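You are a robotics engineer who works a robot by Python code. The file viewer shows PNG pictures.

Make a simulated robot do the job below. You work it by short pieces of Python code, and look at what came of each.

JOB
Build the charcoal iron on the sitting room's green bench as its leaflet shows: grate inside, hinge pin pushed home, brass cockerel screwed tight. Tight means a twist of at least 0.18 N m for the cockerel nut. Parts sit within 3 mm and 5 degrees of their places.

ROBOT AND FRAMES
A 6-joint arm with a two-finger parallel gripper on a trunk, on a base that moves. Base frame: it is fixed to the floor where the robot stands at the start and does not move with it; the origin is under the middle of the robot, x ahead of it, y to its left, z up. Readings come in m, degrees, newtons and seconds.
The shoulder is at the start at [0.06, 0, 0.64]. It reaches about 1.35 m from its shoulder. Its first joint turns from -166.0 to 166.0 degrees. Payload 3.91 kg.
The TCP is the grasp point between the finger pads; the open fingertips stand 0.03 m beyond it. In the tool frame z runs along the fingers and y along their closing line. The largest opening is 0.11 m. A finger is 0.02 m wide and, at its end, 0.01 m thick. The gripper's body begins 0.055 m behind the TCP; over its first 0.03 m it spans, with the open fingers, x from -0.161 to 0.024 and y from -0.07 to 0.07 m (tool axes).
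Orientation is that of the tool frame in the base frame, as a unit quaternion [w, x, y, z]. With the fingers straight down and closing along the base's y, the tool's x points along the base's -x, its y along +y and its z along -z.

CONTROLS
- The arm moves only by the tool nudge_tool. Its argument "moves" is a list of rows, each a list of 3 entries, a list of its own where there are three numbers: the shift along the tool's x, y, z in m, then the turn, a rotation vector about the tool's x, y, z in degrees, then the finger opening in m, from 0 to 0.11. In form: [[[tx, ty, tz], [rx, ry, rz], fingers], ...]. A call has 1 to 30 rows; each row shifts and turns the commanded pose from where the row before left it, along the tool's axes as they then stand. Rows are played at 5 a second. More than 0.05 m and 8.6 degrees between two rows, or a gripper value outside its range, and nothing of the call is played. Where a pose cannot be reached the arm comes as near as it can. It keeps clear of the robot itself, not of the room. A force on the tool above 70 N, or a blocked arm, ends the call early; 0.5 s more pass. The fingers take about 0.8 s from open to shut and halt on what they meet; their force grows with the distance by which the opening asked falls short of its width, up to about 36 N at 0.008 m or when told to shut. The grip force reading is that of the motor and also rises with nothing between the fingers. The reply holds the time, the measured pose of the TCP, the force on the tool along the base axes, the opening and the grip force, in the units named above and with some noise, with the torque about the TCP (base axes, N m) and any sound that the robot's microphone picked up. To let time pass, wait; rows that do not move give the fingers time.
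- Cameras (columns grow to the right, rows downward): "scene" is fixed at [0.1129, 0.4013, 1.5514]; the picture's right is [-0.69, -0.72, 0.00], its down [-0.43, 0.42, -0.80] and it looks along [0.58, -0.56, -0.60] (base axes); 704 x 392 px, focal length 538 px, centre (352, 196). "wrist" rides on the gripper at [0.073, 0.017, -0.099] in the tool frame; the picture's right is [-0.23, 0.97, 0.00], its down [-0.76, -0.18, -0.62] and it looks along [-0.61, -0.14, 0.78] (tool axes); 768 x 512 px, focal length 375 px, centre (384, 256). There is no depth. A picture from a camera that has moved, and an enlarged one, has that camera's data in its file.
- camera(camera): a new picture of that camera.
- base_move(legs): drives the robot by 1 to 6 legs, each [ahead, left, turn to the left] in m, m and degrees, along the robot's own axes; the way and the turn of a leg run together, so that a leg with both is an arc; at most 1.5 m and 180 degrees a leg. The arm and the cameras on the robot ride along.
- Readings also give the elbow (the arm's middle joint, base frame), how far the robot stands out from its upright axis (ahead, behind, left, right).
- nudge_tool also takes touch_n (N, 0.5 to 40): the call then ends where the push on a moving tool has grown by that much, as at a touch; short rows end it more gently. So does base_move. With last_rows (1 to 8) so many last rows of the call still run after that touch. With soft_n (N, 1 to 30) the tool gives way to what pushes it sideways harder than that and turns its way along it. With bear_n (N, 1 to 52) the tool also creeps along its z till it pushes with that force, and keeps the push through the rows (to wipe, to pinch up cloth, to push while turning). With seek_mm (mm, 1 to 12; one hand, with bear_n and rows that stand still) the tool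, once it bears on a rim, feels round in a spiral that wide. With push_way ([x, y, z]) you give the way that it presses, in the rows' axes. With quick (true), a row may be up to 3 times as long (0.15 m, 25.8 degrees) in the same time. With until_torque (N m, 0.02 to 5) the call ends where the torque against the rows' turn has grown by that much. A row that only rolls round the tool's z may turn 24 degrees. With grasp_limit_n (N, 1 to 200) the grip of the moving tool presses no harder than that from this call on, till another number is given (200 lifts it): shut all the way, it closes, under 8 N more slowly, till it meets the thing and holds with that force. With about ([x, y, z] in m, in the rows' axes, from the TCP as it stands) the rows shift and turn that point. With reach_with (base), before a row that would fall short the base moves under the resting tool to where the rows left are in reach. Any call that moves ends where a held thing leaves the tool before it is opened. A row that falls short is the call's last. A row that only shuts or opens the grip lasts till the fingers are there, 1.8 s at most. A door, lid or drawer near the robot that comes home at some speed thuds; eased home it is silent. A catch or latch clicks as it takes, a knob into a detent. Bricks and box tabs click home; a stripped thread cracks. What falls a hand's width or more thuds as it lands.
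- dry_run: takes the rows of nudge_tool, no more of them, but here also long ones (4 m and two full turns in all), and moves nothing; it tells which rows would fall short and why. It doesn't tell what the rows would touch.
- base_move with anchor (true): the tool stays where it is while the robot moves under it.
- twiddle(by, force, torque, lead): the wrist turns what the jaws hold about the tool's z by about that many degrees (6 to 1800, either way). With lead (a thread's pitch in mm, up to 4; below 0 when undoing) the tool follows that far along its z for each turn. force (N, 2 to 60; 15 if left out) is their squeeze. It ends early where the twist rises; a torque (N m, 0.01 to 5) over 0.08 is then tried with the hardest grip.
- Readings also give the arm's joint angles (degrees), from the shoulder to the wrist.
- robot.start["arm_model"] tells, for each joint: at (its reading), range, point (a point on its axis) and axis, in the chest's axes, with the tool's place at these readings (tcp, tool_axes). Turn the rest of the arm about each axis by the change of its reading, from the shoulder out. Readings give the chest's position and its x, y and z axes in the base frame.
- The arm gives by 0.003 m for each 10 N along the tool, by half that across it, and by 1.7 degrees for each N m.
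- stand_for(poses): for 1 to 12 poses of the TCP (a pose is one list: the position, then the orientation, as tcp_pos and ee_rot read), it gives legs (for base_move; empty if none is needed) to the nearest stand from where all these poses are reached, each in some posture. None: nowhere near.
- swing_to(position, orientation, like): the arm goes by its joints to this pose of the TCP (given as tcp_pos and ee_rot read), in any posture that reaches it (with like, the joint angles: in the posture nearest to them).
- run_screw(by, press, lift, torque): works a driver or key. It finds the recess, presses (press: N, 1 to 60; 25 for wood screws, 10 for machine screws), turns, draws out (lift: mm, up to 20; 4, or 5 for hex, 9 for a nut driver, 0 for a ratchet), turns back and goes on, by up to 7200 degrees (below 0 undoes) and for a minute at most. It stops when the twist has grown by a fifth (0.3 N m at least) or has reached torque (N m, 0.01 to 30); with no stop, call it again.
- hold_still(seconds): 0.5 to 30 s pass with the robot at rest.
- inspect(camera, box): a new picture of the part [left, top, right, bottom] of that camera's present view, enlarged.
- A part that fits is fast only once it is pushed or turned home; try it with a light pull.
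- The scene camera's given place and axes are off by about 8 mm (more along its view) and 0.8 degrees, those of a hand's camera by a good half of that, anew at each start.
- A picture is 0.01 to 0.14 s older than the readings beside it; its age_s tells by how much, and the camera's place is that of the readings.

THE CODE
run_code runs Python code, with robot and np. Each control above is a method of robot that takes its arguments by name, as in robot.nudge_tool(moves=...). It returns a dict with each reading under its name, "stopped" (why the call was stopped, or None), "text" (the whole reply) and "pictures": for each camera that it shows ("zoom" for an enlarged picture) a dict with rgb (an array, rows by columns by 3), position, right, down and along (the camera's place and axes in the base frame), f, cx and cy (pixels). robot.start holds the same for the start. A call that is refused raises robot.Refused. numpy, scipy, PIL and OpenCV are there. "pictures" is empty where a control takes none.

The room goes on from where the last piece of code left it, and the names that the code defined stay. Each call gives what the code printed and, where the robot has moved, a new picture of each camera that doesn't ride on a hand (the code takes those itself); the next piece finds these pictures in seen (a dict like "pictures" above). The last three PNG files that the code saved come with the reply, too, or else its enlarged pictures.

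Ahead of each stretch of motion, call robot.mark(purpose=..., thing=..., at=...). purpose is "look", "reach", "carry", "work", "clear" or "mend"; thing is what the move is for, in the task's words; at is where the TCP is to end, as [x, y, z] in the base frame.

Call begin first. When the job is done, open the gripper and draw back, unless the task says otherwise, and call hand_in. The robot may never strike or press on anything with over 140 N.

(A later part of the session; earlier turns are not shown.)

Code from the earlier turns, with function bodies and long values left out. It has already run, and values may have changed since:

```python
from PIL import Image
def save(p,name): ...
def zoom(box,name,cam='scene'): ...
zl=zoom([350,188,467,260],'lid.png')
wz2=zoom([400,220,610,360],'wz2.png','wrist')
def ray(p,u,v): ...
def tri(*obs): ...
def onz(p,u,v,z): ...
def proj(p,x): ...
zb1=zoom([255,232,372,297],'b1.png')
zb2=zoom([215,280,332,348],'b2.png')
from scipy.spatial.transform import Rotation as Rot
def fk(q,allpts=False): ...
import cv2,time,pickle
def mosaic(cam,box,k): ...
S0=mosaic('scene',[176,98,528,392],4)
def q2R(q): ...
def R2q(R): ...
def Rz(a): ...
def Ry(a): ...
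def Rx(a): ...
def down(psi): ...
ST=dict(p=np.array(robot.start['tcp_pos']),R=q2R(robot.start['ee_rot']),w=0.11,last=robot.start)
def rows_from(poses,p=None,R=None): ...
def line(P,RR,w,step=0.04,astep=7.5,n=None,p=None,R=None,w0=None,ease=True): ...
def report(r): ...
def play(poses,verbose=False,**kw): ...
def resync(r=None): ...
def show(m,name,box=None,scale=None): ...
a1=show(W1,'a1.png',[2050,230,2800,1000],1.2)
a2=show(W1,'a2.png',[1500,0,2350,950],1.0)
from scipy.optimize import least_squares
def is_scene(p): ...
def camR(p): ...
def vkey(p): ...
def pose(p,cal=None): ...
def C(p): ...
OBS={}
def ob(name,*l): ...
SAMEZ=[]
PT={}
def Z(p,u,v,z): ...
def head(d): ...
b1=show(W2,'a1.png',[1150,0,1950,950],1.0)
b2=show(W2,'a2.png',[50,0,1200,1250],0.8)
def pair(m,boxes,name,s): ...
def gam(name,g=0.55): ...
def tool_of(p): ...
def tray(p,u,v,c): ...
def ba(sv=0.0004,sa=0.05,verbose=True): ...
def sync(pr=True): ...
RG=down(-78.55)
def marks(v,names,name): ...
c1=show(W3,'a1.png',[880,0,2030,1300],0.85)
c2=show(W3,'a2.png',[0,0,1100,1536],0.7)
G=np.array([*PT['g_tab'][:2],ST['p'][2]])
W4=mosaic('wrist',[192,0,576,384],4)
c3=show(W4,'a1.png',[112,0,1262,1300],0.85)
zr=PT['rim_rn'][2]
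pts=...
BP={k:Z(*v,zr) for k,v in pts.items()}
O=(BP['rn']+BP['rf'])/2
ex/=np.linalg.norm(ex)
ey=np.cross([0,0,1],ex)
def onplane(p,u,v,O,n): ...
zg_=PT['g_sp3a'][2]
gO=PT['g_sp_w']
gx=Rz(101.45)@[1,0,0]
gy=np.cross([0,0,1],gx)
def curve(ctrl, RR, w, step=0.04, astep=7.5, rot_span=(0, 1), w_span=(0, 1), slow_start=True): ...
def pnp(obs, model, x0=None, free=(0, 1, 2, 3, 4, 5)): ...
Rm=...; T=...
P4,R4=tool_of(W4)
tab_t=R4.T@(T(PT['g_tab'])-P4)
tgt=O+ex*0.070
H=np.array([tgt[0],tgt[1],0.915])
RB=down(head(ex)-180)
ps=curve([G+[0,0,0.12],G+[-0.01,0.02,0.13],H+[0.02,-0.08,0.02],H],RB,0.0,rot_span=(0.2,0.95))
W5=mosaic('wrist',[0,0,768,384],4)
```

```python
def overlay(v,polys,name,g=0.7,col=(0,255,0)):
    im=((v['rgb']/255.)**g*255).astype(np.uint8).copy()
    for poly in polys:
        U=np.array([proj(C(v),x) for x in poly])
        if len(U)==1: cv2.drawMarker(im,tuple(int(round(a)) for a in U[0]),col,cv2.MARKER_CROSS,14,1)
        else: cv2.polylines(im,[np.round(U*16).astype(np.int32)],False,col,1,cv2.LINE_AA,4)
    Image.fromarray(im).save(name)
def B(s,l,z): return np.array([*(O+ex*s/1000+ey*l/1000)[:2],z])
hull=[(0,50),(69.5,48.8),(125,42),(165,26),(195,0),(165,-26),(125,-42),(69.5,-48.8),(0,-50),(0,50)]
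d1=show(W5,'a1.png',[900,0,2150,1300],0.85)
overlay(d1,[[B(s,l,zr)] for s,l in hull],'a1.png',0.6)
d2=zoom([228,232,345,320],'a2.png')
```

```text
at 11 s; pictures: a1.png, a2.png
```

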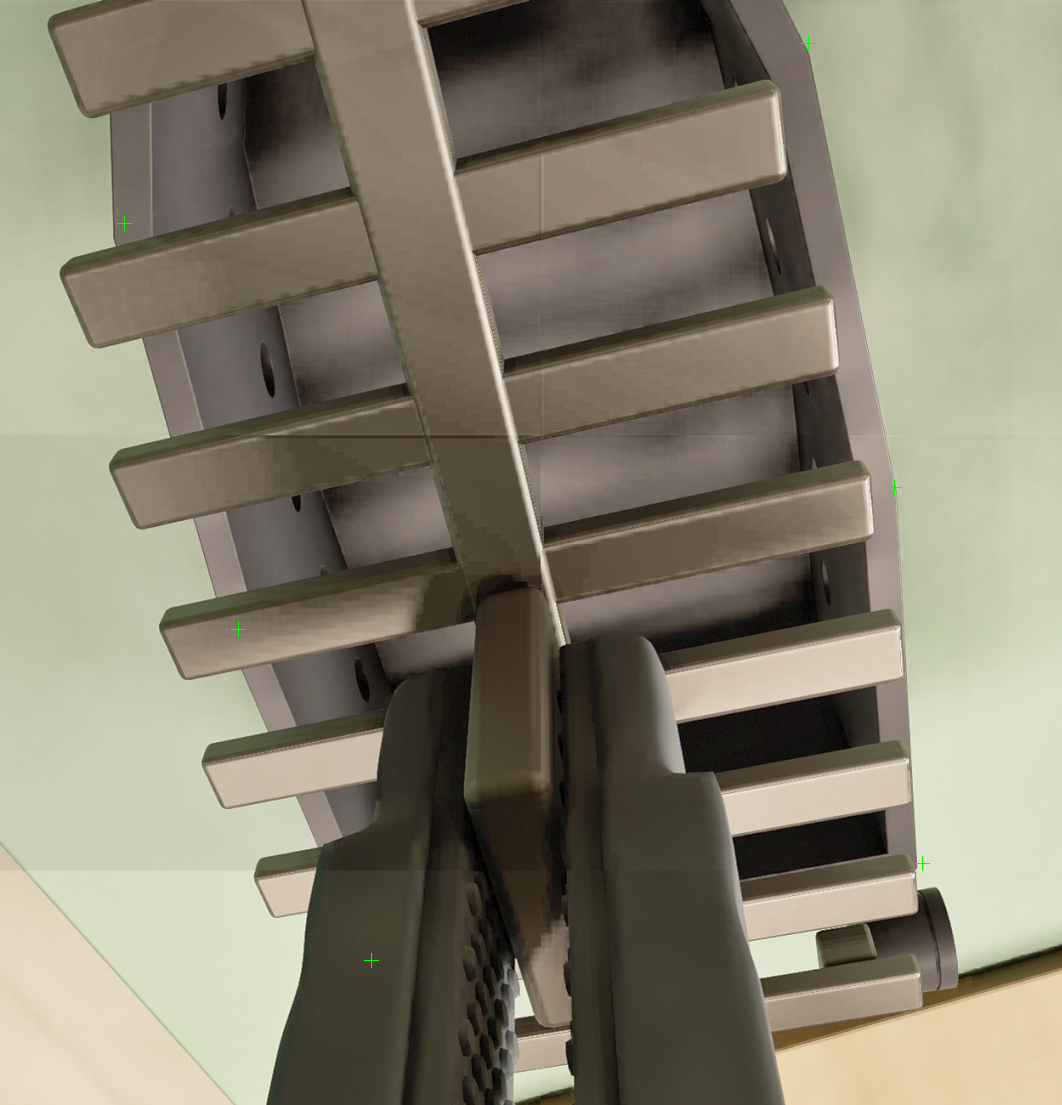

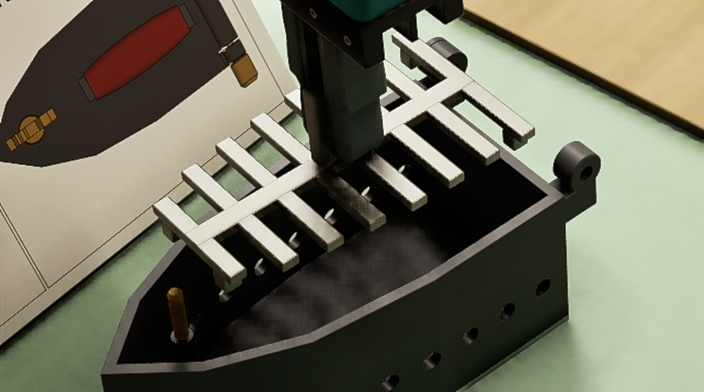

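```python
def toB(p): return np.array([(p-O)@ex*1000,(p-O)@ey*1000,p[2]*1000])
for nm,uv in dict(Lo0=(111,120),Lo1=(114,238),Lo2=(168,432),Lo3=(213,592),Lo4=(268,730),Lo5=(315,845),Li0=(150,110),Li1=(152,228),Li2=(200,425),Li3=(245,590),Li4=(295,725),Li5=(338,838),Ro0=(808,52),Ro1=(860,285),Ro2=(896,492),Ro3=(909,720),Ro4=(916,850),Ri1=(840,400),Ri2=(868,548),Ri3=(878,730),Ri4=(887,845)).items():
    print(nm,toB(Z(d1,*uv,zr)).round(1))
P5,R5=tool_of(W5)
zgr=P5[2]-tab_t[2]-(PT['g_tab'][2]-zg_)
print('grate top z',zgr)
for nm,uv in dict(b1n=(87,117),b2n=(93,348),b3n=(140,528),b4n=(187,679),b5n=(224,808),b6n=(274,917),b2f=(787,180),b3f=(839,372),b4f=(874,536),b5f=(904,677),b6f=(912,802),b7f=(918,911),b8f=(923,1006)).items():
    print(nm,toB(Z(d1,*uv,zgr)).round(1))
for nm,uv in dict(spw=(458,75),spn=(194,246),b8n=(536,130),b8f=(398,33),b1n=(233,282),b1f=(153,207)).items():
    print('scene',nm,toB(Z(d2,*uv,zgr)).round(1))
```

```text
Lo0 [135.7  38.9 833.3]
Lo1 [123.8  44.  833.3]
Lo2 [ 99.7  47.1 833.3]
Lo3 [ 76.   50.2 833.3]
Lo4 [ 51.5  50.8 833.3]
Lo5 [ 27.8  51.2 833.3]
Li0 [135.6  34.  833.3]
Li1 [123.8  38.9 833.3]
Li2 [ 99.6  42.5 833.3]
Li3 [ 75.2  45.5 833.3]
Li4 [ 51.4  46.3 833.3]
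Li5 [ 28.3  46.9 833.3]
Ro0 [124.1 -41.9 833.3]
Ro1 [ 97.4 -46.  833.3]
Ro2 [ 68.7 -49.  833.3]
Ro3 [ 30.1 -49.1 833.3]
Ro4 [  3.1 -49.1 833.3]
Ri1 [ 83.4 -42.3 833.3]
Ri2 [ 61.1 -44.6 833.3]
Ri3 [ 29.3 -44.2 833.3]
Ri4 [  5.4 -44.3 833.3]
grate top z 0.8746860659719697
b1n [139.6  28.  874.7]
b2n [121.1  36.2 874.7]
b3n [102.5  39.4 874.7]
b4n [ 83.8  41.8 874.7]
b5n [ 65.2  44.6 874.7]
b6n [ 46.4  44.9 874.7]
b2f [120.6 -32.5 874.7]
b3f [102.1 -35.9 874.7]
b4f [ 83.5 -38.2 874.7]
b5f [ 64.9 -40.6 874.7]
b6f [ 46.2 -40.7 874.7]
b7f [ 27.4 -40.7 874.7]
b8f [  8.7 -40.6 874.7]
scene spw [ 12.   -2.3 874.7]
scene spn [149.    4.2 874.7]
scene b8n [ 10.   45.6 874.7]
scene b8f [ 13.7 -40.8 874.7]
scene b1n [148.9  30.1 874.7]
scene b1f [148.8 -24.6 874.7]
at 11 s; pictures: none, as the robot has not moved
```

```python
fl=onplane(d1,246,150,B(124,38.9,0),ex);print('floor vertex',toB(fl), toB(onplane(d1,345,560,B(0,45.3,0),ey)))
ST['p']=P5.copy();ST['R']=Rx(-0.28)@RB
Pg=P5-ey*0.0010-ex*0.0024
ps=[(np.array([Pg[0],Pg[1],z]),RB,0.0) for z in (0.902,0.888,0.872,0.855,0.840,0.832)]
r=play(ps)
r=play([(np.array([Pg[0],Pg[1],z]),RB,0.0) for z in np.arange(0.828,0.803,-0.004)],touch_n=4)
print(r['text'])
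W6=mosaic('wrist',[192,0,576,384],4);print(tool_of(W6)[0])
e1=show(W6,'a1.png',[0,0,1536,1300],0.7);gam('a1.png',0.6)
e2=zoom([228,245,345,333],'a2.png');gam('a2.png',0.7)
```

```text
floor vertex [124.      34.6095 789.0234] [ 50.7392  45.3    772.4416]
t 12.8 tcp [ 0.6985 -0.0098  0.8351] err mm [-2.0408 -0.8948  3.1   ] rot err [0.24 0.08 0.06] F [1.0, 4.6, -0.5] T [0.13, -0.04, 0.07] w 0.0077 g 36.3 q [0.9, 6.7, 0.0, 107.3, 0.2, 65.7, 90.6] stopped None
t 14.1 tcp [ 0.6989 -0.0099  0.8269] err mm [-1.6408 -0.9948 22.9   ] rot err [0.49 0.15 0.06] F [-0.6, 2.5, -3.0] T [0.21, 0.02, 0.05] w 0.0077 g 35.7 q [1.0, 7.1, 0.0, 107.7, 0.5, 65.1, 90.5] stopped stopped in row 4: the force on the tool changed by as much as was asked; the commanded pose now lies on the row's line, as far along as the tool got
clock: 14.1
tcp_pos: [0.6989, -0.0099, 0.8269]
ee_rot: [-0.004, 0.718, 0.696, 0.002]
force: [-0.6, 2.5, -3.0]
wrist_torque: [0.21, 0.02, 0.05]
width: 0.0077
grasp_force: 35.7
joint angles: [1.0, 7.1, 0.0, 107.7, 0.5, 65.1, 90.5]
elbow: [0.1772, 0.0006, 1.2228]
joints allow a turn about the tool's z of: [80.0, -260.0]
robot x, y, heading: [-0.0026, -0.0013, 0.4]
stands out: [0.755, 0.305, 0.305, 0.305]
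chest position: [0.0628, -0.0004, 0.6398]
chest axes: [[1.0, -0.0001, -0.0037], [0.0001, 1.0, -0.0001], [0.0037, 0.0001, 1.0]]
stopped in row 4: the force on the tool changed by as much as was asked; the commanded pose now lies on the row's line, as far along as the tool got
clock: 14.1
tcp_pos: [0.6989, -0.0099, 0.8269]
ee_rot: [-0.004, 0.718, 0.696, 0.002]
force: [-0.6, 2.5, -3.0]
wrist_torque: [0.21, 0.02, 0.05]
width: 0.0077
grasp_force: 35.7
joint angles: [1.0, 7.1, 0.0, 107.7, 0.5, 65.1, 90.5]
elbow: [0.1772, 0.0006, 1.2228]
joints allow a turn about the tool's z of: [80.0, -260.0]
robot x, y, heading: [-0.0026, -0.0013, 0.4]
stands out: [0.755, 0.305, 0.305, 0.305]
chest position: [0.0628, -0.0004, 0.6398]
chest axes: [[1.0, -0.0001, -0.0037], [0.0001, 1.0, -0.0001], [0.0037, 0.0001, 1.0]]
stopped in row 4: the force on the tool changed by as much as was asked; the commanded pose now lies on the row's line, as far along as the tool got
[ 0.6983 -0.0095  0.8258]
at 14 s; pictures: scene, a1.png, a2.png
```

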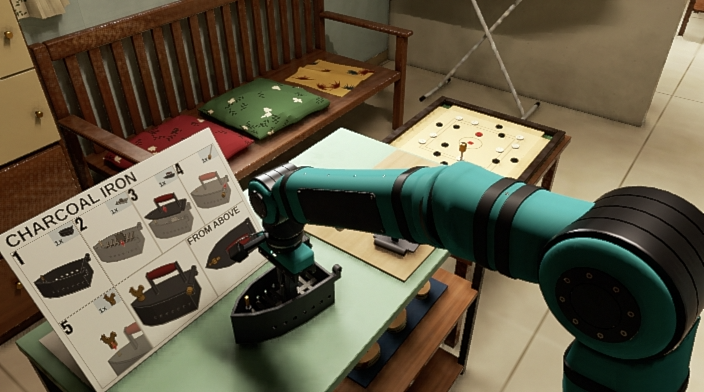

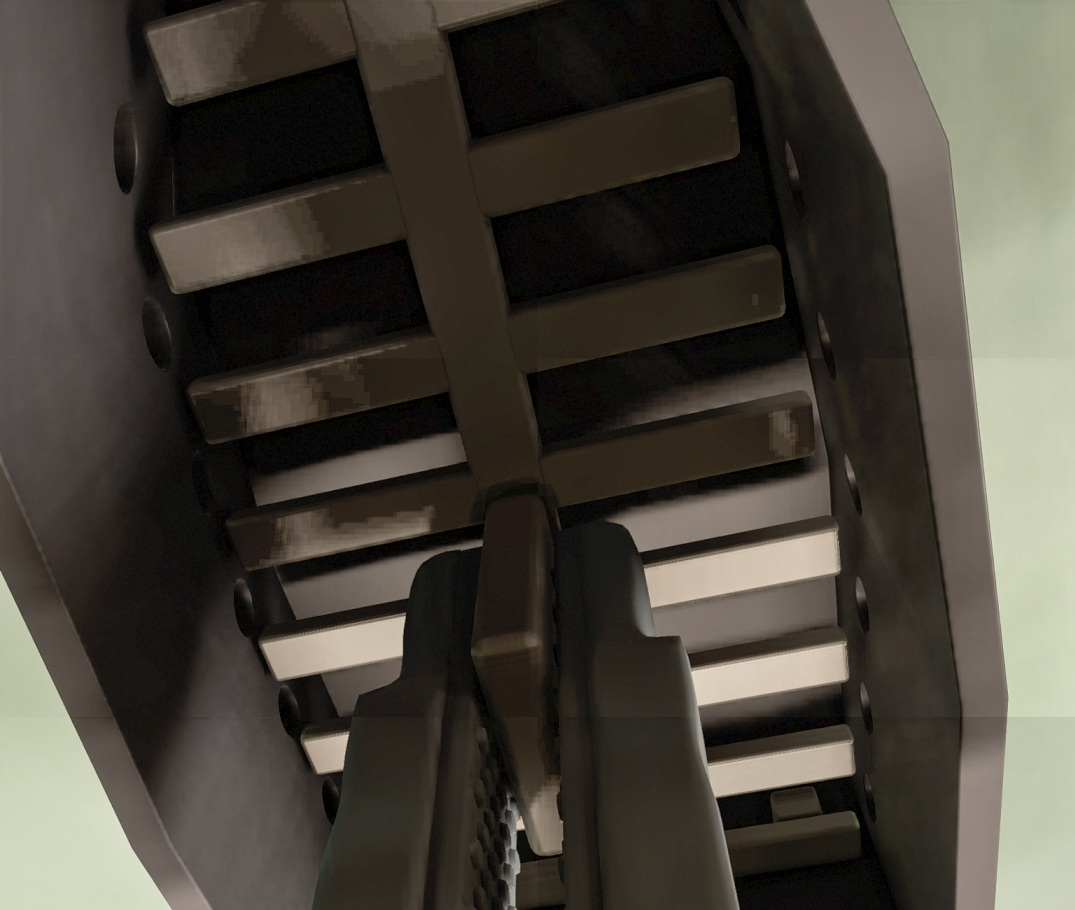

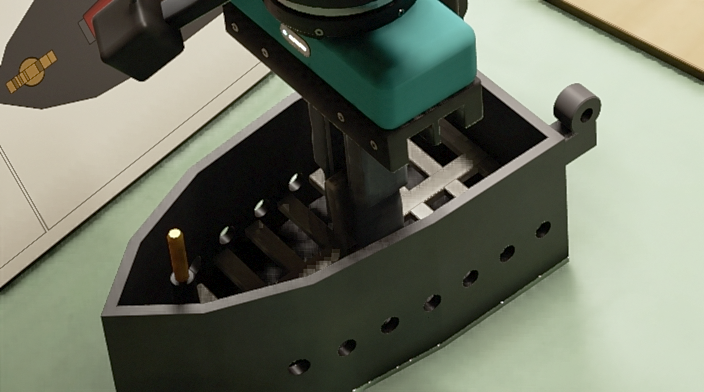

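```python
def Gm(s,l,z=0): return np.array([s/1000,l/1000,z/1000])
# grate model from the hover picture, body coordinates
gm={k:Z(d1,*uv,zgr) for k,uv in dict(b1n=(87,117),b2n=(93,348),b3n=(140,528),b4n=(187,679),b5n=(224,808),b6n=(274,917),b2f=(787,180),b3f=(839,372),b4f=(874,536),b5f=(904,677),b6f=(912,802),b7f=(918,911),b8f=(923,1006)).items()}
go=dict(b1n=(175,106),b2n=(175,294),b3n=(208,444),b4n=(245,571),b5n=(275,680),b6n=(317,774),b2f=(740,155),b3f=(785,317),b4f=(815,455),b5f=(841,573),b6f=(849,680),b7f=(856,774),b8f=(861,857))
Tg,Rg=pnp([(e1,*go[k]) for k in go],[gm[k] for k in go])
for k in ('b1n','b4n','b4f','b8f'): print(k,toB(Tg(gm[k])).round(1))
for nm,uv in dict(Ro124=(949,140),Ri124=(887,175),Ro70=(1008,700),Ri70=(961,715),Lo70=(132,847),Li70=(160,835)).items(): print(nm,toB(Z(e1,*uv,zr)).round(1))
for nm,uv in dict(spw=(471,160),).items(): print(nm,[toB(Z(e2,*uv,z)).round(1) for z in (0.79,0.795)])
e3=zoom([262,255,321,288],'a2.png');gam('a2.png',0.5)
e4=zoom([300,290,540,390],'a1.png','wrist');gam('a1.png',0.45)
```

```text
pnp shift mm [ -1.4   -3.63 -83.45] rot [-2.77  0.12  0.17] rms px 1.45
b1n [135.8  29.5 788.3]
b4n [ 80.   43.1 791. ]
b4f [ 80.  -36.9 790.9]
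b8f [  5.3 -39.6 794.6]
Ro124 [124.1 -40.6 833.3]
Ri124 [122.7 -36.  833.3]
Ro70 [ 68.6 -47.6 833.3]
Ri70 [ 67.6 -42.8 833.3]
Lo70 [ 69.   52.5 833.3]
Li70 [ 70.1  48.4 833.3]
spw [array([ 10.8,  -1.8, 790. ]), array([ 13.7,   2.2, 795. ])]
at 14 s; pictures: a2.png, a1.png
```

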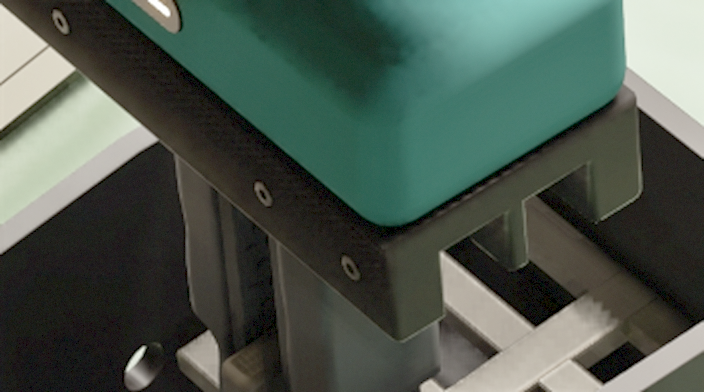

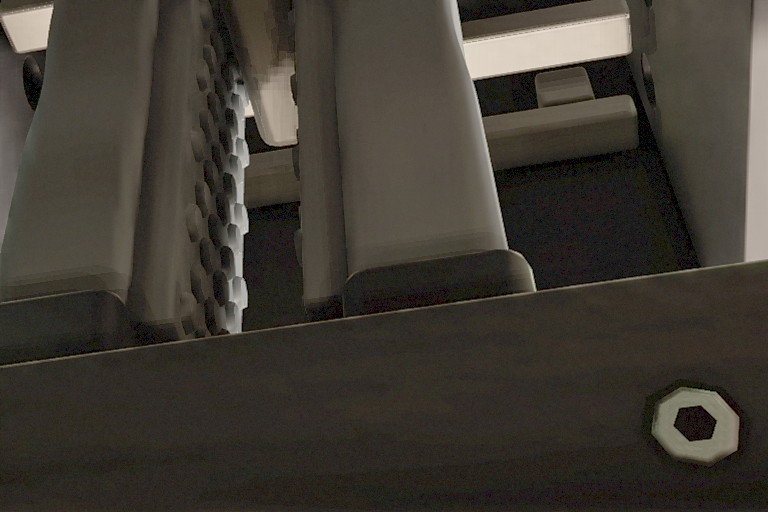

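```python
ST['p']=np.array([Pg[0],Pg[1],0.826]);ST['R']=RB
Rl=Rx(3.0)@RB;P=ST['p']-ey*0.0004
r=play([(P,Rx(1.5)@RB,0.0),(P,Rl,0.0)]+[(P-[0,0,d],Rl,0.0) for d in np.arange(0.002,0.0161,0.002)],touch_n=6)
W7=mosaic('wrist',[192,0,576,384],4);print(tool_of(W7)[0])
e1b=show(W7,'a1.png',[0,0,1536,1300],0.7);gam('a1.png',0.6)
e2b=zoom([228,245,345,333],'a2.png');gam('a2.png',0.7)
```

```text
t 16.7 tcp [ 0.7005 -0.0098  0.8186] err mm [-0.4406 -0.8819  8.6   ] rot err [ 0.24 -0.06  0.31] F [0.5, 0.1, -1.7] T [-0.04, -0.03, 0.0] w 0.0077 g 36.6 q [2.0, 7.5, 0.0, 108.1, 3.6, 64.3, 88.0] stopped stopped in row 10: the force on the tool changed by as much as was asked; the commanded pose now lies on the row's line, as far along as the tool got
clock: 16.7
tcp_pos: [0.7005, -0.0098, 0.8186]
ee_rot: [-0.02, 0.716, 0.697, 0.02]
force: [0.5, 0.1, -1.7]
wrist_torque: [-0.04, -0.03, 0.0]
width: 0.0077
grasp_force: 36.6
joint angles: [2.0, 7.5, 0.0, 108.1, 3.6, 64.3, 88.0]
elbow: [0.1808, -0.0047, 1.2228]
joints allow a turn about the tool's z of: [80.0, -260.0]
robot x, y, heading: [-0.0026, -0.0013, 0.4]
stands out: [0.757, 0.305, 0.305, 0.305]
chest position: [0.0627, -0.0005, 0.6398]
chest axes: [[1.0, 0.0, -0.0037], [0.0, 1.0, 0.0001], [0.0037, -0.0001, 1.0]]
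stopped in row 10: the force on the tool changed by as much as was asked; the commanded pose now lies on the row's line, as far along as the tool got
[ 0.7015 -0.0092  0.8177]
at 17 s; pictures: scene, a1.png, a2.png
```

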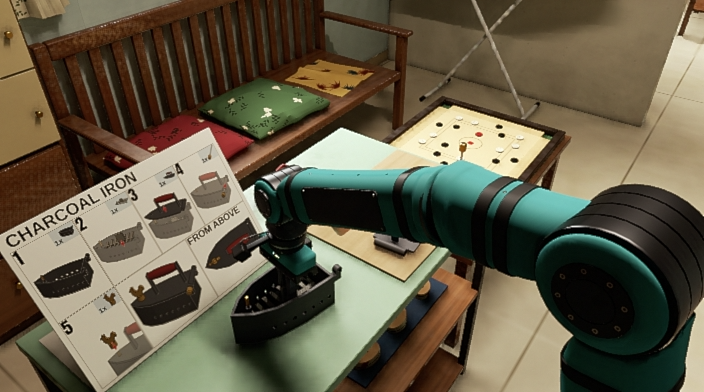

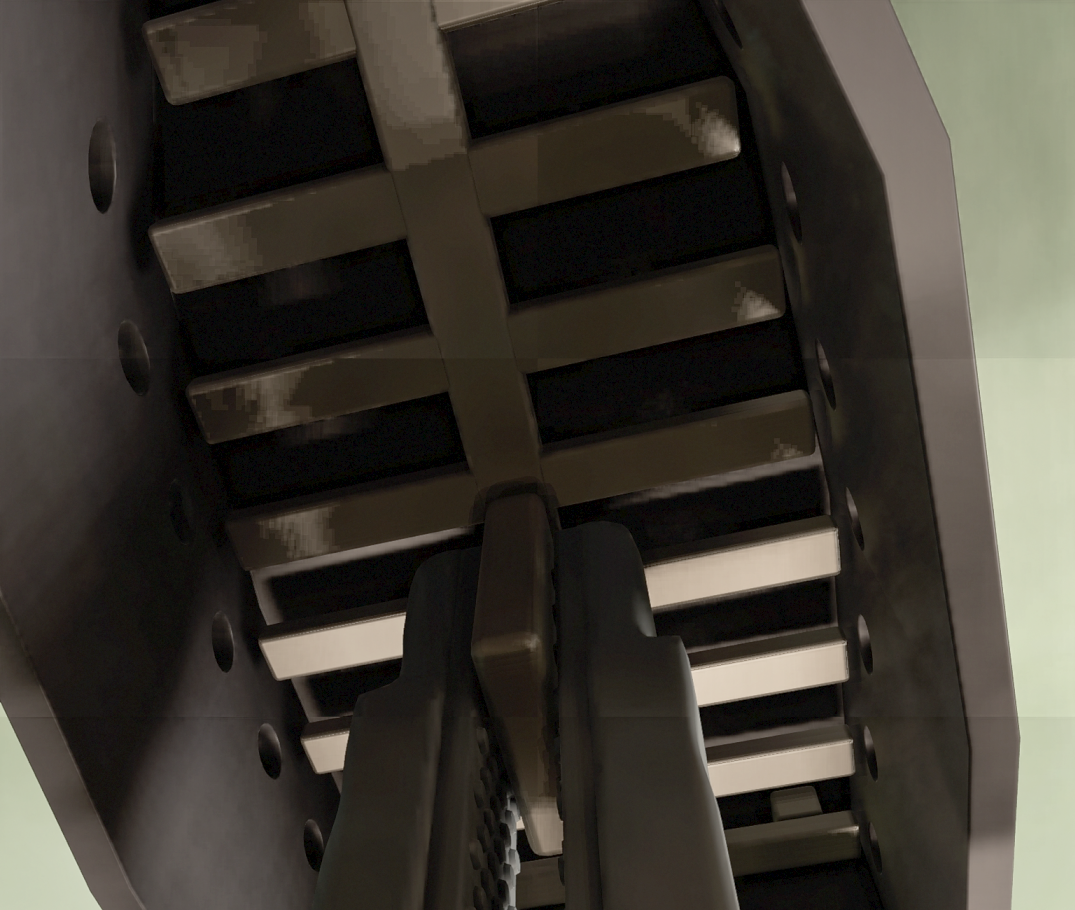

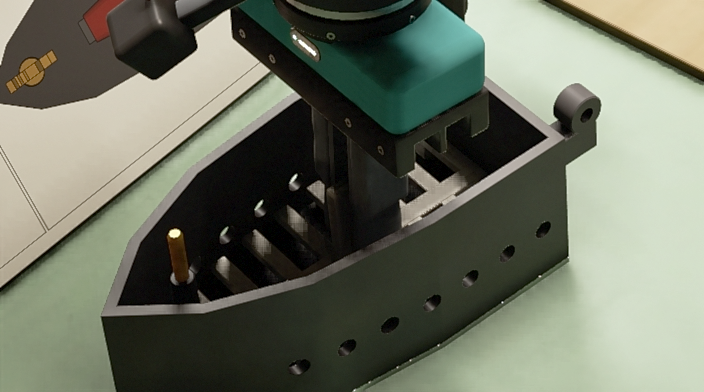

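```python
go=dict(b1n=(175,105),b2n=(175,293),b3n=(208,443),b4n=(245,570),b5n=(275,679),b6n=(317,773),b2f=(740,154),b3f=(785,316),b4f=(815,454),b5f=(841,572),b6f=(849,679),b7f=(856,773),b8f=(861,856))
Tg,Rg=pnp([(e1b,*go[k]) for k in go],[gm[k] for k in go])
for k in ('b1n','b4n','b4f','b8f'): print(k,toB(Tg(gm[k])).round(1))
for nm,uv in dict(Ro124=(951,137),Ri124=(884,175),Ro70=(1020,740),Ri70=(971,757),Lo70=(92,890),Li70=(121,880)).items(): print(nm,toB(Z(e1b,*uv,zr)).round(1))
```

```text
pnp shift mm [  1.96  -1.49 -91.33] rot [ 0.09 -0.12  0.27] rms px 1.46
b1n [138.1  26.3 783.4]
b4n [ 82.2  39.9 783.3]
b4f [ 82.3 -40.2 783.4]
b8f [  7.5 -43.  783.3]
Ro124 [125.3 -42.2 833.3]
Ri124 [123.9 -37.5 833.3]
Ro70 [ 69.8 -49.1 833.3]
Ri70 [ 68.6 -44.4 833.3]
Lo70 [ 70.4  50.6 833.3]
Li70 [ 71.1  46.8 833.3]
at 17 s; pictures: none, as the robot has not moved
```

```python
ob('post_r',(a2,664,218),(b2,90,411),(zl,285,148))
ob('post_f',(a2,327,761),(b2,540,941),(zl,399,18))
ob('bar_n',(zl,338,351),(wz2,548,101))
ob('bar_f',(b2,489,66),(c2,67,163))
ba(sv=0.0008,sa=0.1,verbose=['post','bar_','lid','lug','rim'])
LO=(PT['lid_rn']+PT['lid_rf'])/2;lx=PT['lid_tip']-LO;lx[2]=0;lx/=np.linalg.norm(lx);ly=np.cross([0,0,1],lx)
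print(LO,head(lx),head(PT['lid_rf']-PT['lid_rn'])-90)
def toL(p): return np.array([(p-LO)@lx,(p-LO)@ly,p[2]-LO[2]])*1000
for k in PT:
    if k[:3] in('lid','pos','bar'): print(k,toL(PT[k]).round(1))
for nm,o in dict(bar_n=(zl,338,351),bar_n2=(wz2,548,101)).items(): print(nm,toL(onplane(*o,LO-ly*0.036,ly)).round(1))
for nm,o in dict(bar_f=(b2,489,66),bar_f2=(c2,67,163)).items(): print(nm,toL(onplane(*o,LO+ly*0.036,ly)).round(1))
print('lug',toB(PT['lug_n']),toB(onplane(zb1,507,232,B(0,50,0),ey)),toB(onplane(zb1,326,95,B(0,-38,0),ey)))
# handle silhouette from the oblique view
for o in ((b2,355,495),(b2,160,585),(b2,470,640),(b2,290,740)): print(toL(Z(*o,PT['post_r'][2]-0.011)).round(1))
k1=show(W5,'a1.png',[2330,0,3072,800],1.2)
k2=show(S0,'a2.png',[480,560,720,760],4)
```

```text
cost 96.0 dof 86 finger [-0.3982 -0.0691 -0.4347 -0.0506]
scene [ 1.1  4.1 -2.1] [0.51 0.32 0.73] wrist [-1.3 -5.   0.8] [0.01 0.56 0.01] sd [0.3 0.7 1.3] [0.11 0.12 0.1 ]
  view [ 0.303 -0.419  1.168] [-0.07 -0.01  0.44] [ 0.035 -0.031 -0.059]
  view [ 0.576 -0.303  1.102] [ 0.56 -0.59 -0.42] [ 0.015 -0.005 -0.009]
  view [ 0.821 -0.232  1.008] [-0.1  -0.36  0.04] [0.103 0.021 0.116]
  view [ 0.824 -0.234  0.916] [-0.33  0.94 -0.01] [-0.099 -0.026 -0.083]
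lid_hole [ 0.7124 -0.4264  0.7769] sd [0.6 0.8 1.5] res [0.22 0.36 0.32 0.23]
lid_tip [ 0.7207 -0.4619  0.7769] sd [0.8 0.9 1.5] res [0.5  0.29 0.24]
lid_rn [ 0.6261 -0.2847  0.7771] sd [0.7 0.8 1.4] res [0.13 0.58 0.07]
lid_rf [ 0.7235 -0.261   0.7768] sd [0.6 0.8 1.4] res [0.61 0.32 0.88 0.31]
lug_n [ 0.6487 -0.0898  0.8398] sd [0.9 1.1 1.7] res [0.14 0.15]
rim_rn [ 0.6496 -0.0771  0.8336] sd [1.  1.1 1.7] res [0.02 0.02]
g_sp7a [ 0.824  -0.3506  0.7804] sd [0.6 0.8 1.5] res [0.92 0.37]
lid_hf [ 0.7104 -0.2676  0.7772] sd [0.6 0.8 1.4] res [0.25 0.39 0.12]
lid_hn [ 0.6403 -0.2845  0.7775] sd [0.7 0.8 1.4] res [0.14 0.09]
lid_v3n [ 0.6891 -0.4396  0.7768] sd [0.7 0.8 1.5] res [0.36 0.23]
post_r [ 0.6768 -0.2814  0.8492] sd [0.6 0.7 1.4] res [0.1  0.03 0.23]
post_f [ 0.7004 -0.3777  0.8489] sd [0.6 0.7 1.4] res [0.19 0.06 0.34]
bar_n [ 0.6364 -0.271   0.777 ] sd [0.9 0.9 1.6] res [0.35 0.4 ]
bar_f [ 0.7061 -0.2522  0.7747] sd [0.9 0.8 1.6] res [0.04 0.02]
[ 0.6748 -0.2729  0.7769] -76.34639969193863 -76.29060388643973
lid_hole [158.    0.2  -0.1]
lid_tip [194.6   0.    0. ]
lid_rn [  0.  -50.2   0.1]
lid_rf [-0.  50.2 -0.1]
lid_v3f [159.7 -19.4 -17.9]
lid_hf [ 3.3 35.9  0.3]
lid_hn [  3.2 -36.3   0.6]
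lid_v3n [165.4 -25.5  -0.1]
post_r [ 8.7 -0.1 72.3]
post_f [107.9   0.1  72. ]
bar_n [-10.8 -36.9   0. ]
bar_f [-12.7  35.3  -2.2]
bar_n [ -8.4 -36.   -2.7]
bar_n2 [-10.8 -36.   -0.4]
bar_f [-12.6  36.   -0.7]
bar_f2 [-12.7  36.   -1.4]
lug [-12.5979  50.3323 839.8442] [-12.8092  50.     839.6397] [-11.9256 -38.     839.9045]
[29.9 16.3 61.3]
[ 34.5 -22.1  61.3]
[55.1 17.6 61.3]
[ 63.9 -23.3  61.3]
at 17 s; pictures: a1.png, a2.png
```

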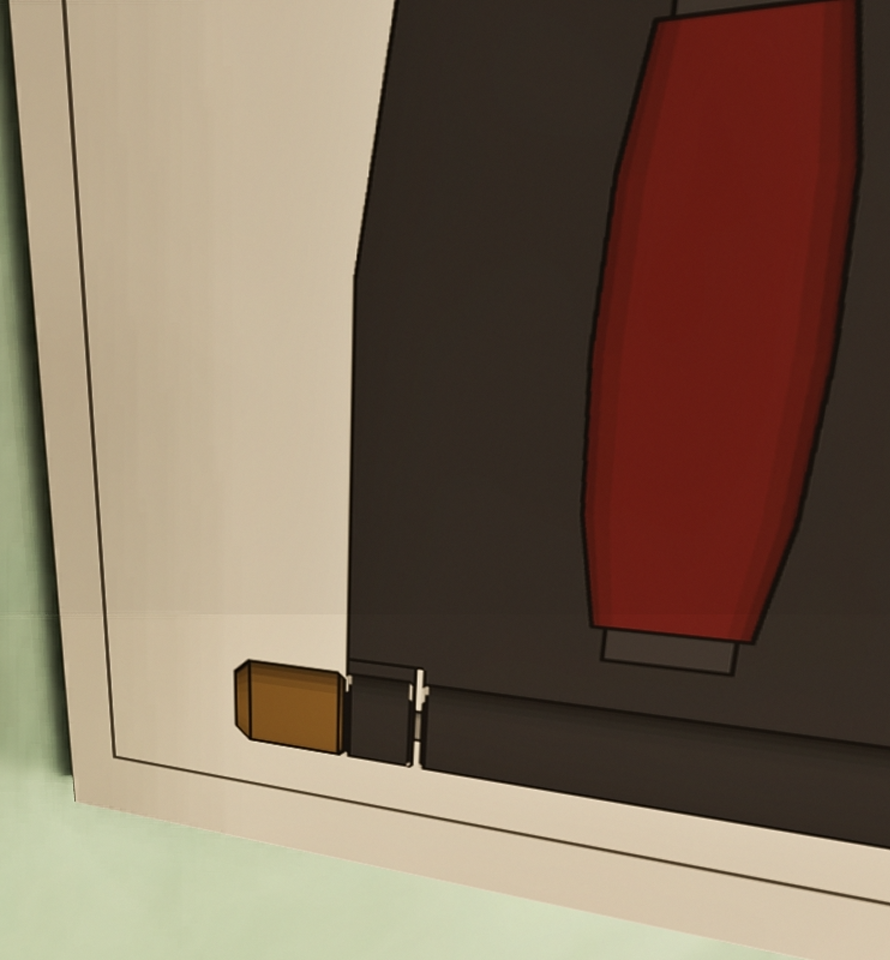

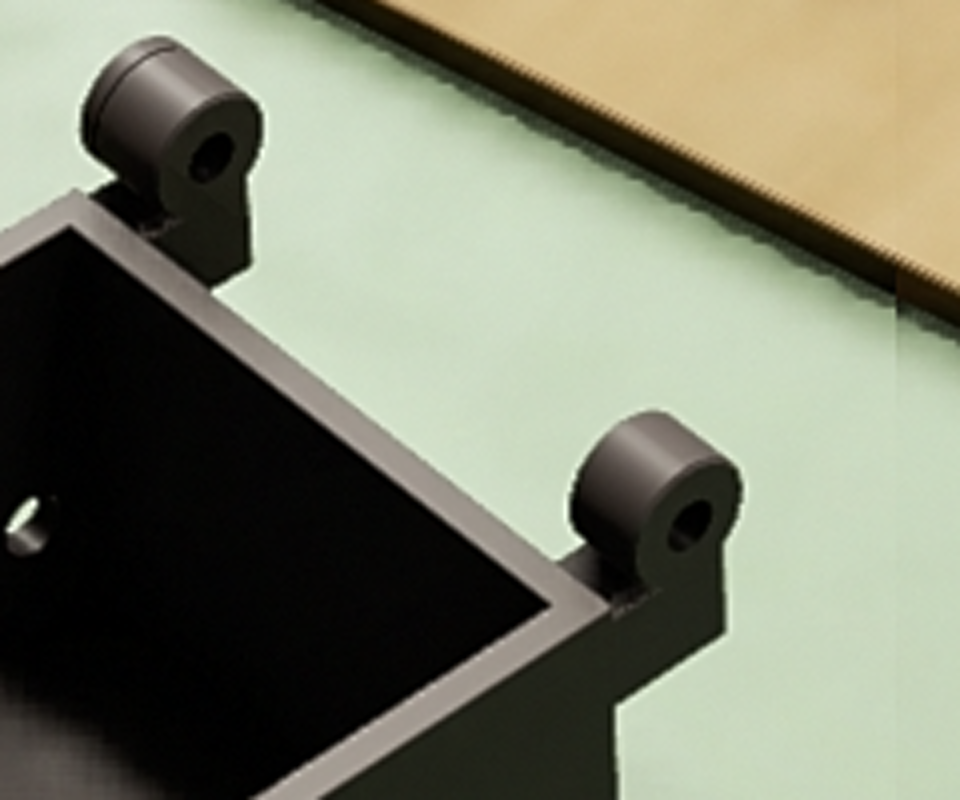

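```python
ST['p']=np.array([0.7010,-0.0094,0.8182]);ST['R']=Rl
robot.mark(purpose='clear',thing='grate',at=[0.699,-0.04,0.92])
P=ST['p'].copy()
ps=[(P,Rl,0.022),(P,Rl,0.026)]
ST0=dict(ST);ST['w']=0.026
ps+=curve([P+[0,0,0.06],P+[0,-0.005,0.09],[0.699,-0.04,0.92]],down(-88),0.055,rot_span=(0.3,1),w_span=(0.55,1),step=0.035)
r=play(ps)
W8=mosaic('wrist',[0,0,768,384],4);print(tool_of(W8)[0])
m1=show(W8,'a1.png',[700,0,2200,1400],0.75);gam('a1.png',0.7)
m2=zoom([222,240,345,345],'a2.png');gam('a2.png',0.7)
```

```text
t 19.0 tcp [ 0.6988 -0.0415  0.9205] err mm [-0.2 -1.5  0.5] rot err [-0.    0.16 -0.06] F [0.4, -0.4, 0.0] T [0.03, 0.02, -0.01] w 0.0548 g 0.1 q [3.7, 4.9, 0.0, 100.4, 0.0, 74.7, 84.4] stopped None
[ 0.6992 -0.0401  0.9194]
at 19 s; pictures: scene, a1.png, a2.png
```

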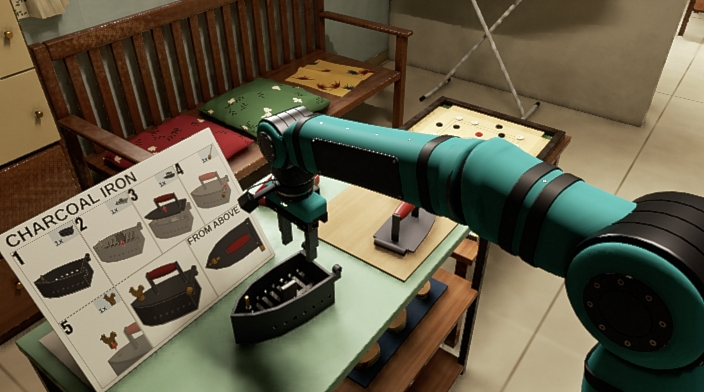

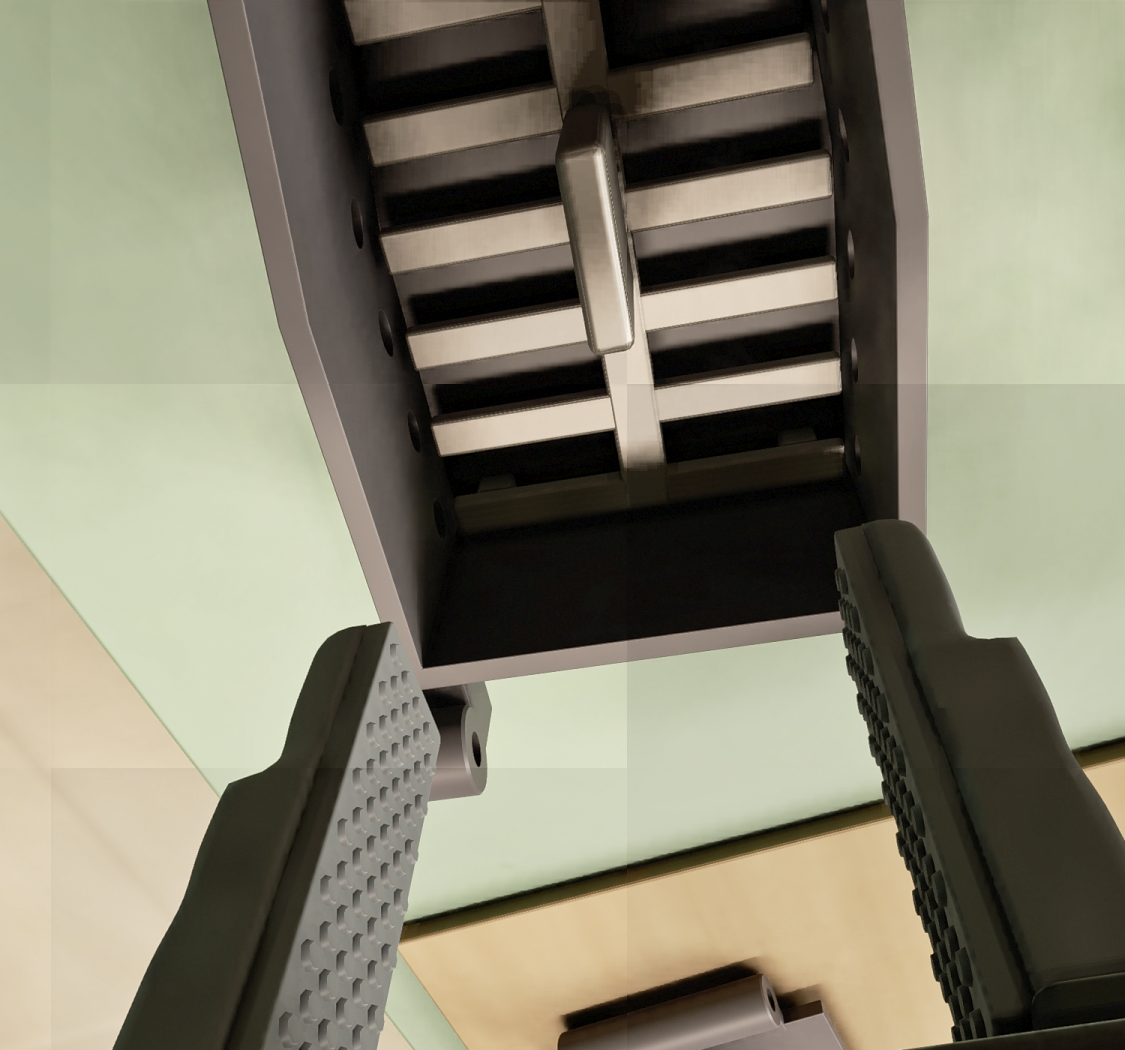

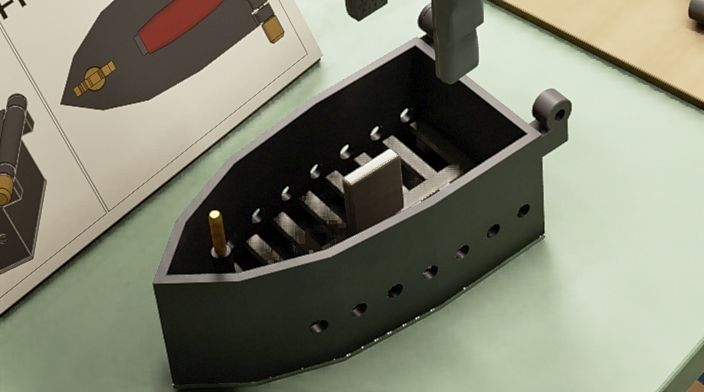

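```python
for nm,uv in dict(Ro70=(929,215),Ri70=(896,222),Lo70=(279,328),Li70=(310,326),in_rn=(422,667),rear_o=(700,651),rear_i=(700,631)).items(): print(nm,toB(Z(m1,*uv,zr)).round(1))
print('tab top',tri((C(m1),595,250),(C(m2),372,165)),toB(tri((C(m1),595,250),(C(m2),372,165))[0]))
for nm,uv in dict(b4n=(372,169),b4f=(815,80),b5n=(390,275),b5f=(834,196),b7n=(440,457),b7f=(843,391),b8n=(460,536),b8f=(848,476)).items(): print(nm,toB(Z(m1,*uv,0.7833)).round(1))
print('lug inner',toB(onplane(m1,477,749,B(0,38,0),ey)),toB(Z(m1,477,749,0.8398)))
print('bar_f',toL(onplane(m1,771,1000,LO+ly*0.036,ly)), 'lid_rf',toL(Z(m1,828,1012,LO[2])))
HP=LO+lx*0.0583;HP[2]=0.849
RL=down(head(lx))
robot.mark(purpose='reach',thing='lid',at=[float(x) for x in HP])
r=play(curve([[0.695,-0.15,0.935],HP+[-0.003,0.04,0.08],HP+[0,0,0.055]],RL,0.055))
W9=mosaic('wrist',[0,0,768,384],4);print(tool_of(W9)[0])
n1=show(W9,'a1.png',[600,0,2300,1450],0.7);gam('a1.png',0.8)
```

```text
Ro70 [ 69.7 -49.3 833.3]
Ri70 [ 69.5 -44.4 833.3]
Lo70 [ 69.4  51.5 833.3]
Li70 [ 68.9  46.6 833.3]
in_rn [  4.3  46.5 833.3]
rear_o [ -0.7  -6.7 833.3]
rear_i [  3.7  -7.2 833.3]
tab top (array([ 0.7006, -0.0086,  0.8248]), [0.5, 0.5]) [ 70.2583   1.1502 824.794 ]
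b4n [ 81.2  41.7 783.3]
b4f [ 82.4 -39.9 783.3]
b5n [ 62.7  43.7 783.3]
b5f [ 63.  -42.4 783.3]
b7n [ 25.1  43.8 783.3]
b7f [ 25.7 -42.6 783.3]
b8n [  6.3  44.2 783.3]
b8f [  6.7 -42.9 783.3]
lug inner [ -9.4607  38.     843.3077] [-12.0298  38.9935 839.8   ]
bar_f [-14.731   36.       1.9575] lid_rf [ 1.0918 50.2367  0.    ]
t 22.0 tcp [ 0.6894 -0.3308  0.9075] err mm [ 0.8239 -1.2871  3.5   ] rot err [-0.11  0.23  0.15] F [0.0, -0.2, -0.5] T [-0.02, 0.01, -0.01] w 0.0548 g 0.1 q [27.7, 11.8, 0.0, 93.0, -0.1, 75.1, 48.6] stopped None
[ 0.69   -0.3304  0.906 ]
at 22 s; pictures: scene, a1.png
```

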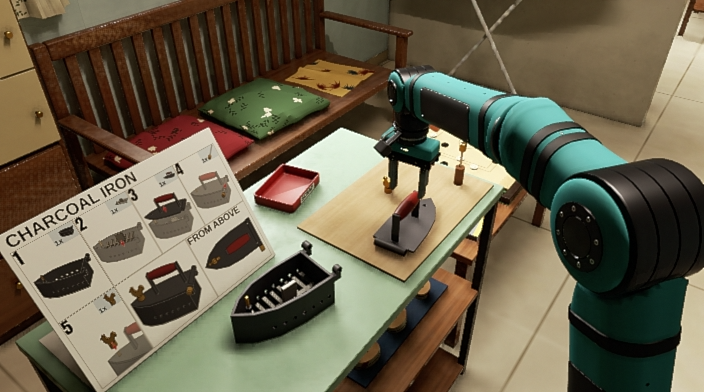

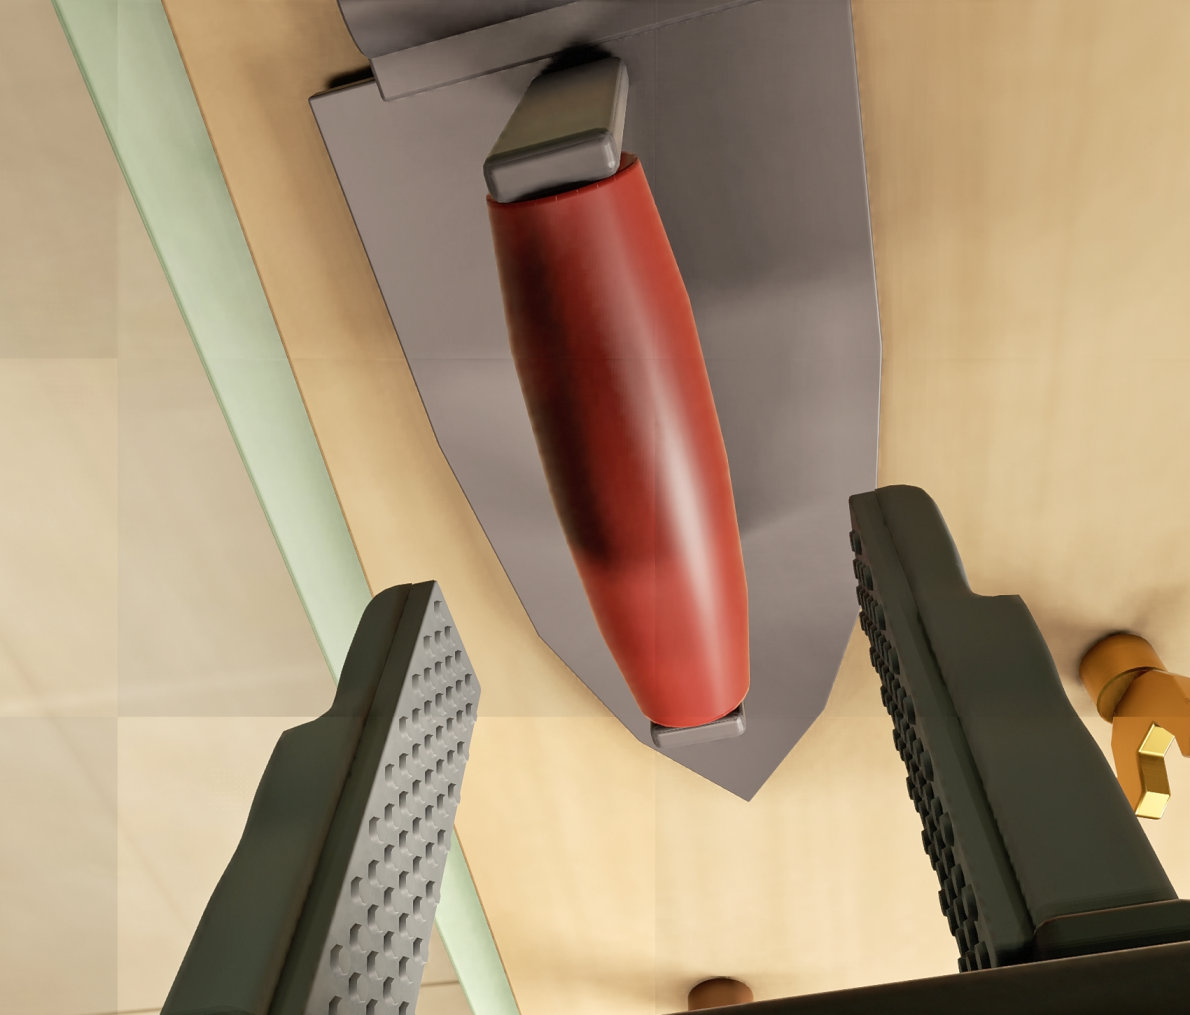

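```python
ob('lid_rn',(n1,310,98));ob('lid_hn',(n1,386,101));ob('lid_tip',(n1,749,801));ob('post_r',(n1,552,171));ob('post_f',(n1,700,734))
ob('lid_v1n',(n1,439,446),(a2,150,350));ob('lid_v2n',(n1,539,636),(a2,72,601));ob('lid_v1f',(n1,881,344),(b2,798,514))
OBS.pop('bar_n')
ob('in_rn',(m1,422,667),(zb1,455,263))
ob('lid_rf',(m1,828,1012))
SAMEZ[0]=[]
SAMEZ.append(['in_rn','rim_rn'])
ba(sv=0.0008,sa=0.1,verbose=['post','bar_','lid','lug','rim','in_'])
for k in PT:
    if k[:3] in('lid','pos','bar'): print(k,toL(PT[k]).round(1))
n2=show(W9,'a1.png',[2100,850,2500,1250],2.2)
```

```text
cost 119.3 dof 98 finger [-0.3811 -0.0169 -0.4423 -0.0251]
scene [ 1.4  5.  -2.6] [0.54 0.3  0.72] wrist [-1.2 -4.9  0.5] [ 0.04  0.55 -0.  ] sd [0.3 0.7 1.3] [0.13 0.11 0.1 ]
  view [ 0.303 -0.419  1.168] [-0.19 -0.    0.77] [ 0.05  -0.051 -0.021]
  view [ 0.576 -0.303  1.102] [ 0.42 -0.78 -0.52] [ 0.037 -0.026 -0.002]
  view [ 0.69  -0.255  1.005] [0.53 0.67 0.57] [-0.083  0.025 -0.01 ]
  view [0.714 0.033 1.018] [-0.02 -0.3  -0.56] [ 0.052  0.022 -0.034]
  view [ 0.821 -0.232  1.008] [-0.25 -0.6  -0.02] [0.164 0.006 0.12 ]
  view [ 0.824 -0.234  0.916] [-0.42  0.99 -0.18] [-0.102 -0.02  -0.081]
lid_hole [ 0.7122 -0.4262  0.7769] sd [0.5 0.7 1.5] res [0.31 0.52 0.33 0.24]
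lid_tip [ 0.7205 -0.4617  0.7776] sd [0.7 0.8 1.6] res [0.64 0.4  0.08 0.27]
lid_rn [ 0.6261 -0.2844  0.7773] sd [0.6 0.7 1.4] res [0.52 0.38 0.12 0.15]
lid_rf [ 0.7234 -0.2608  0.7768] sd [0.5 0.7 1.4] res [0.64 0.35 0.88 0.31 0.28]
lug_n [ 0.6482 -0.0894  0.8402] sd [0.8 0.9 1.5] res [0.04 0.04]
rim_rn [ 0.649  -0.0767  0.8342] sd [0.8 1.  1.5] res [0.27 0.18]
g_sp7a [ 0.8239 -0.3504  0.7804] sd [0.6 0.8 1.5] res [0.9  0.36]
lid_hf [ 0.7103 -0.2674  0.7773] sd [0.5 0.7 1.4] res [0.23 0.38 0.12]
lid_hn [ 0.6402 -0.2844  0.7776] sd [0.5 0.7 1.4] res [0.23 0.05 0.17]
lid_v3n [ 0.6889 -0.4396  0.7764] sd [0.6 0.8 1.6] res [0.27 0.2 ]
post_r [ 0.6765 -0.2814  0.8493] sd [0.5 0.7 1.3] res [0.15 0.15 0.42 0.18]
post_f [ 0.7002 -0.3777  0.8488] sd [0.5 0.7 1.4] res [0.21 0.11 0.38 0.13]
bar_f [ 0.7059 -0.252   0.7747] sd [0.8 0.7 1.6] res [0.03 0.01]
lid_v1n [ 0.6426 -0.3528  0.7777] sd [0.6 0.7 1.6] res [0.21 0.33]
lid_v2n [ 0.6625 -0.404   0.7782] sd [0.6 0.8 1.7] res [0.02 0.04]
lid_v1f [ 0.7396 -0.3288  0.7771] sd [0.5 0.7 1.5] res [0.42 0.48]
in_rn [ 0.6536 -0.0721  0.8345] sd [0.6 0.9 1.5] res [0.09 0.47]
lid_hole [157.8   0.2  -0. ]
lid_tip [194.3  -0.1   0.6]
lid_rn [ -0.3 -50.    0.4]
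lid_rf [-0.3 50.  -0.1]
lid_v3f [159.7 -19.4 -17.9]
lid_hf [ 3.1 35.7  0.3]
lid_hn [  3.1 -36.4   0.7]
lid_v3n [165.4 -25.7  -0.5]
post_r [ 8.7 -0.4 72.4]
post_f [107.9  -0.1  71.9]
bar_n [-10.8 -36.9   0. ]
bar_f [-12.9  35.1  -2.2]
lid_v1n [ 70.1 -50.2   0.7]
lid_v2n [124.5 -43.    1.2]
lid_v1f [69.7 49.7  0.1]
at 22 s; pictures: a1.png
```

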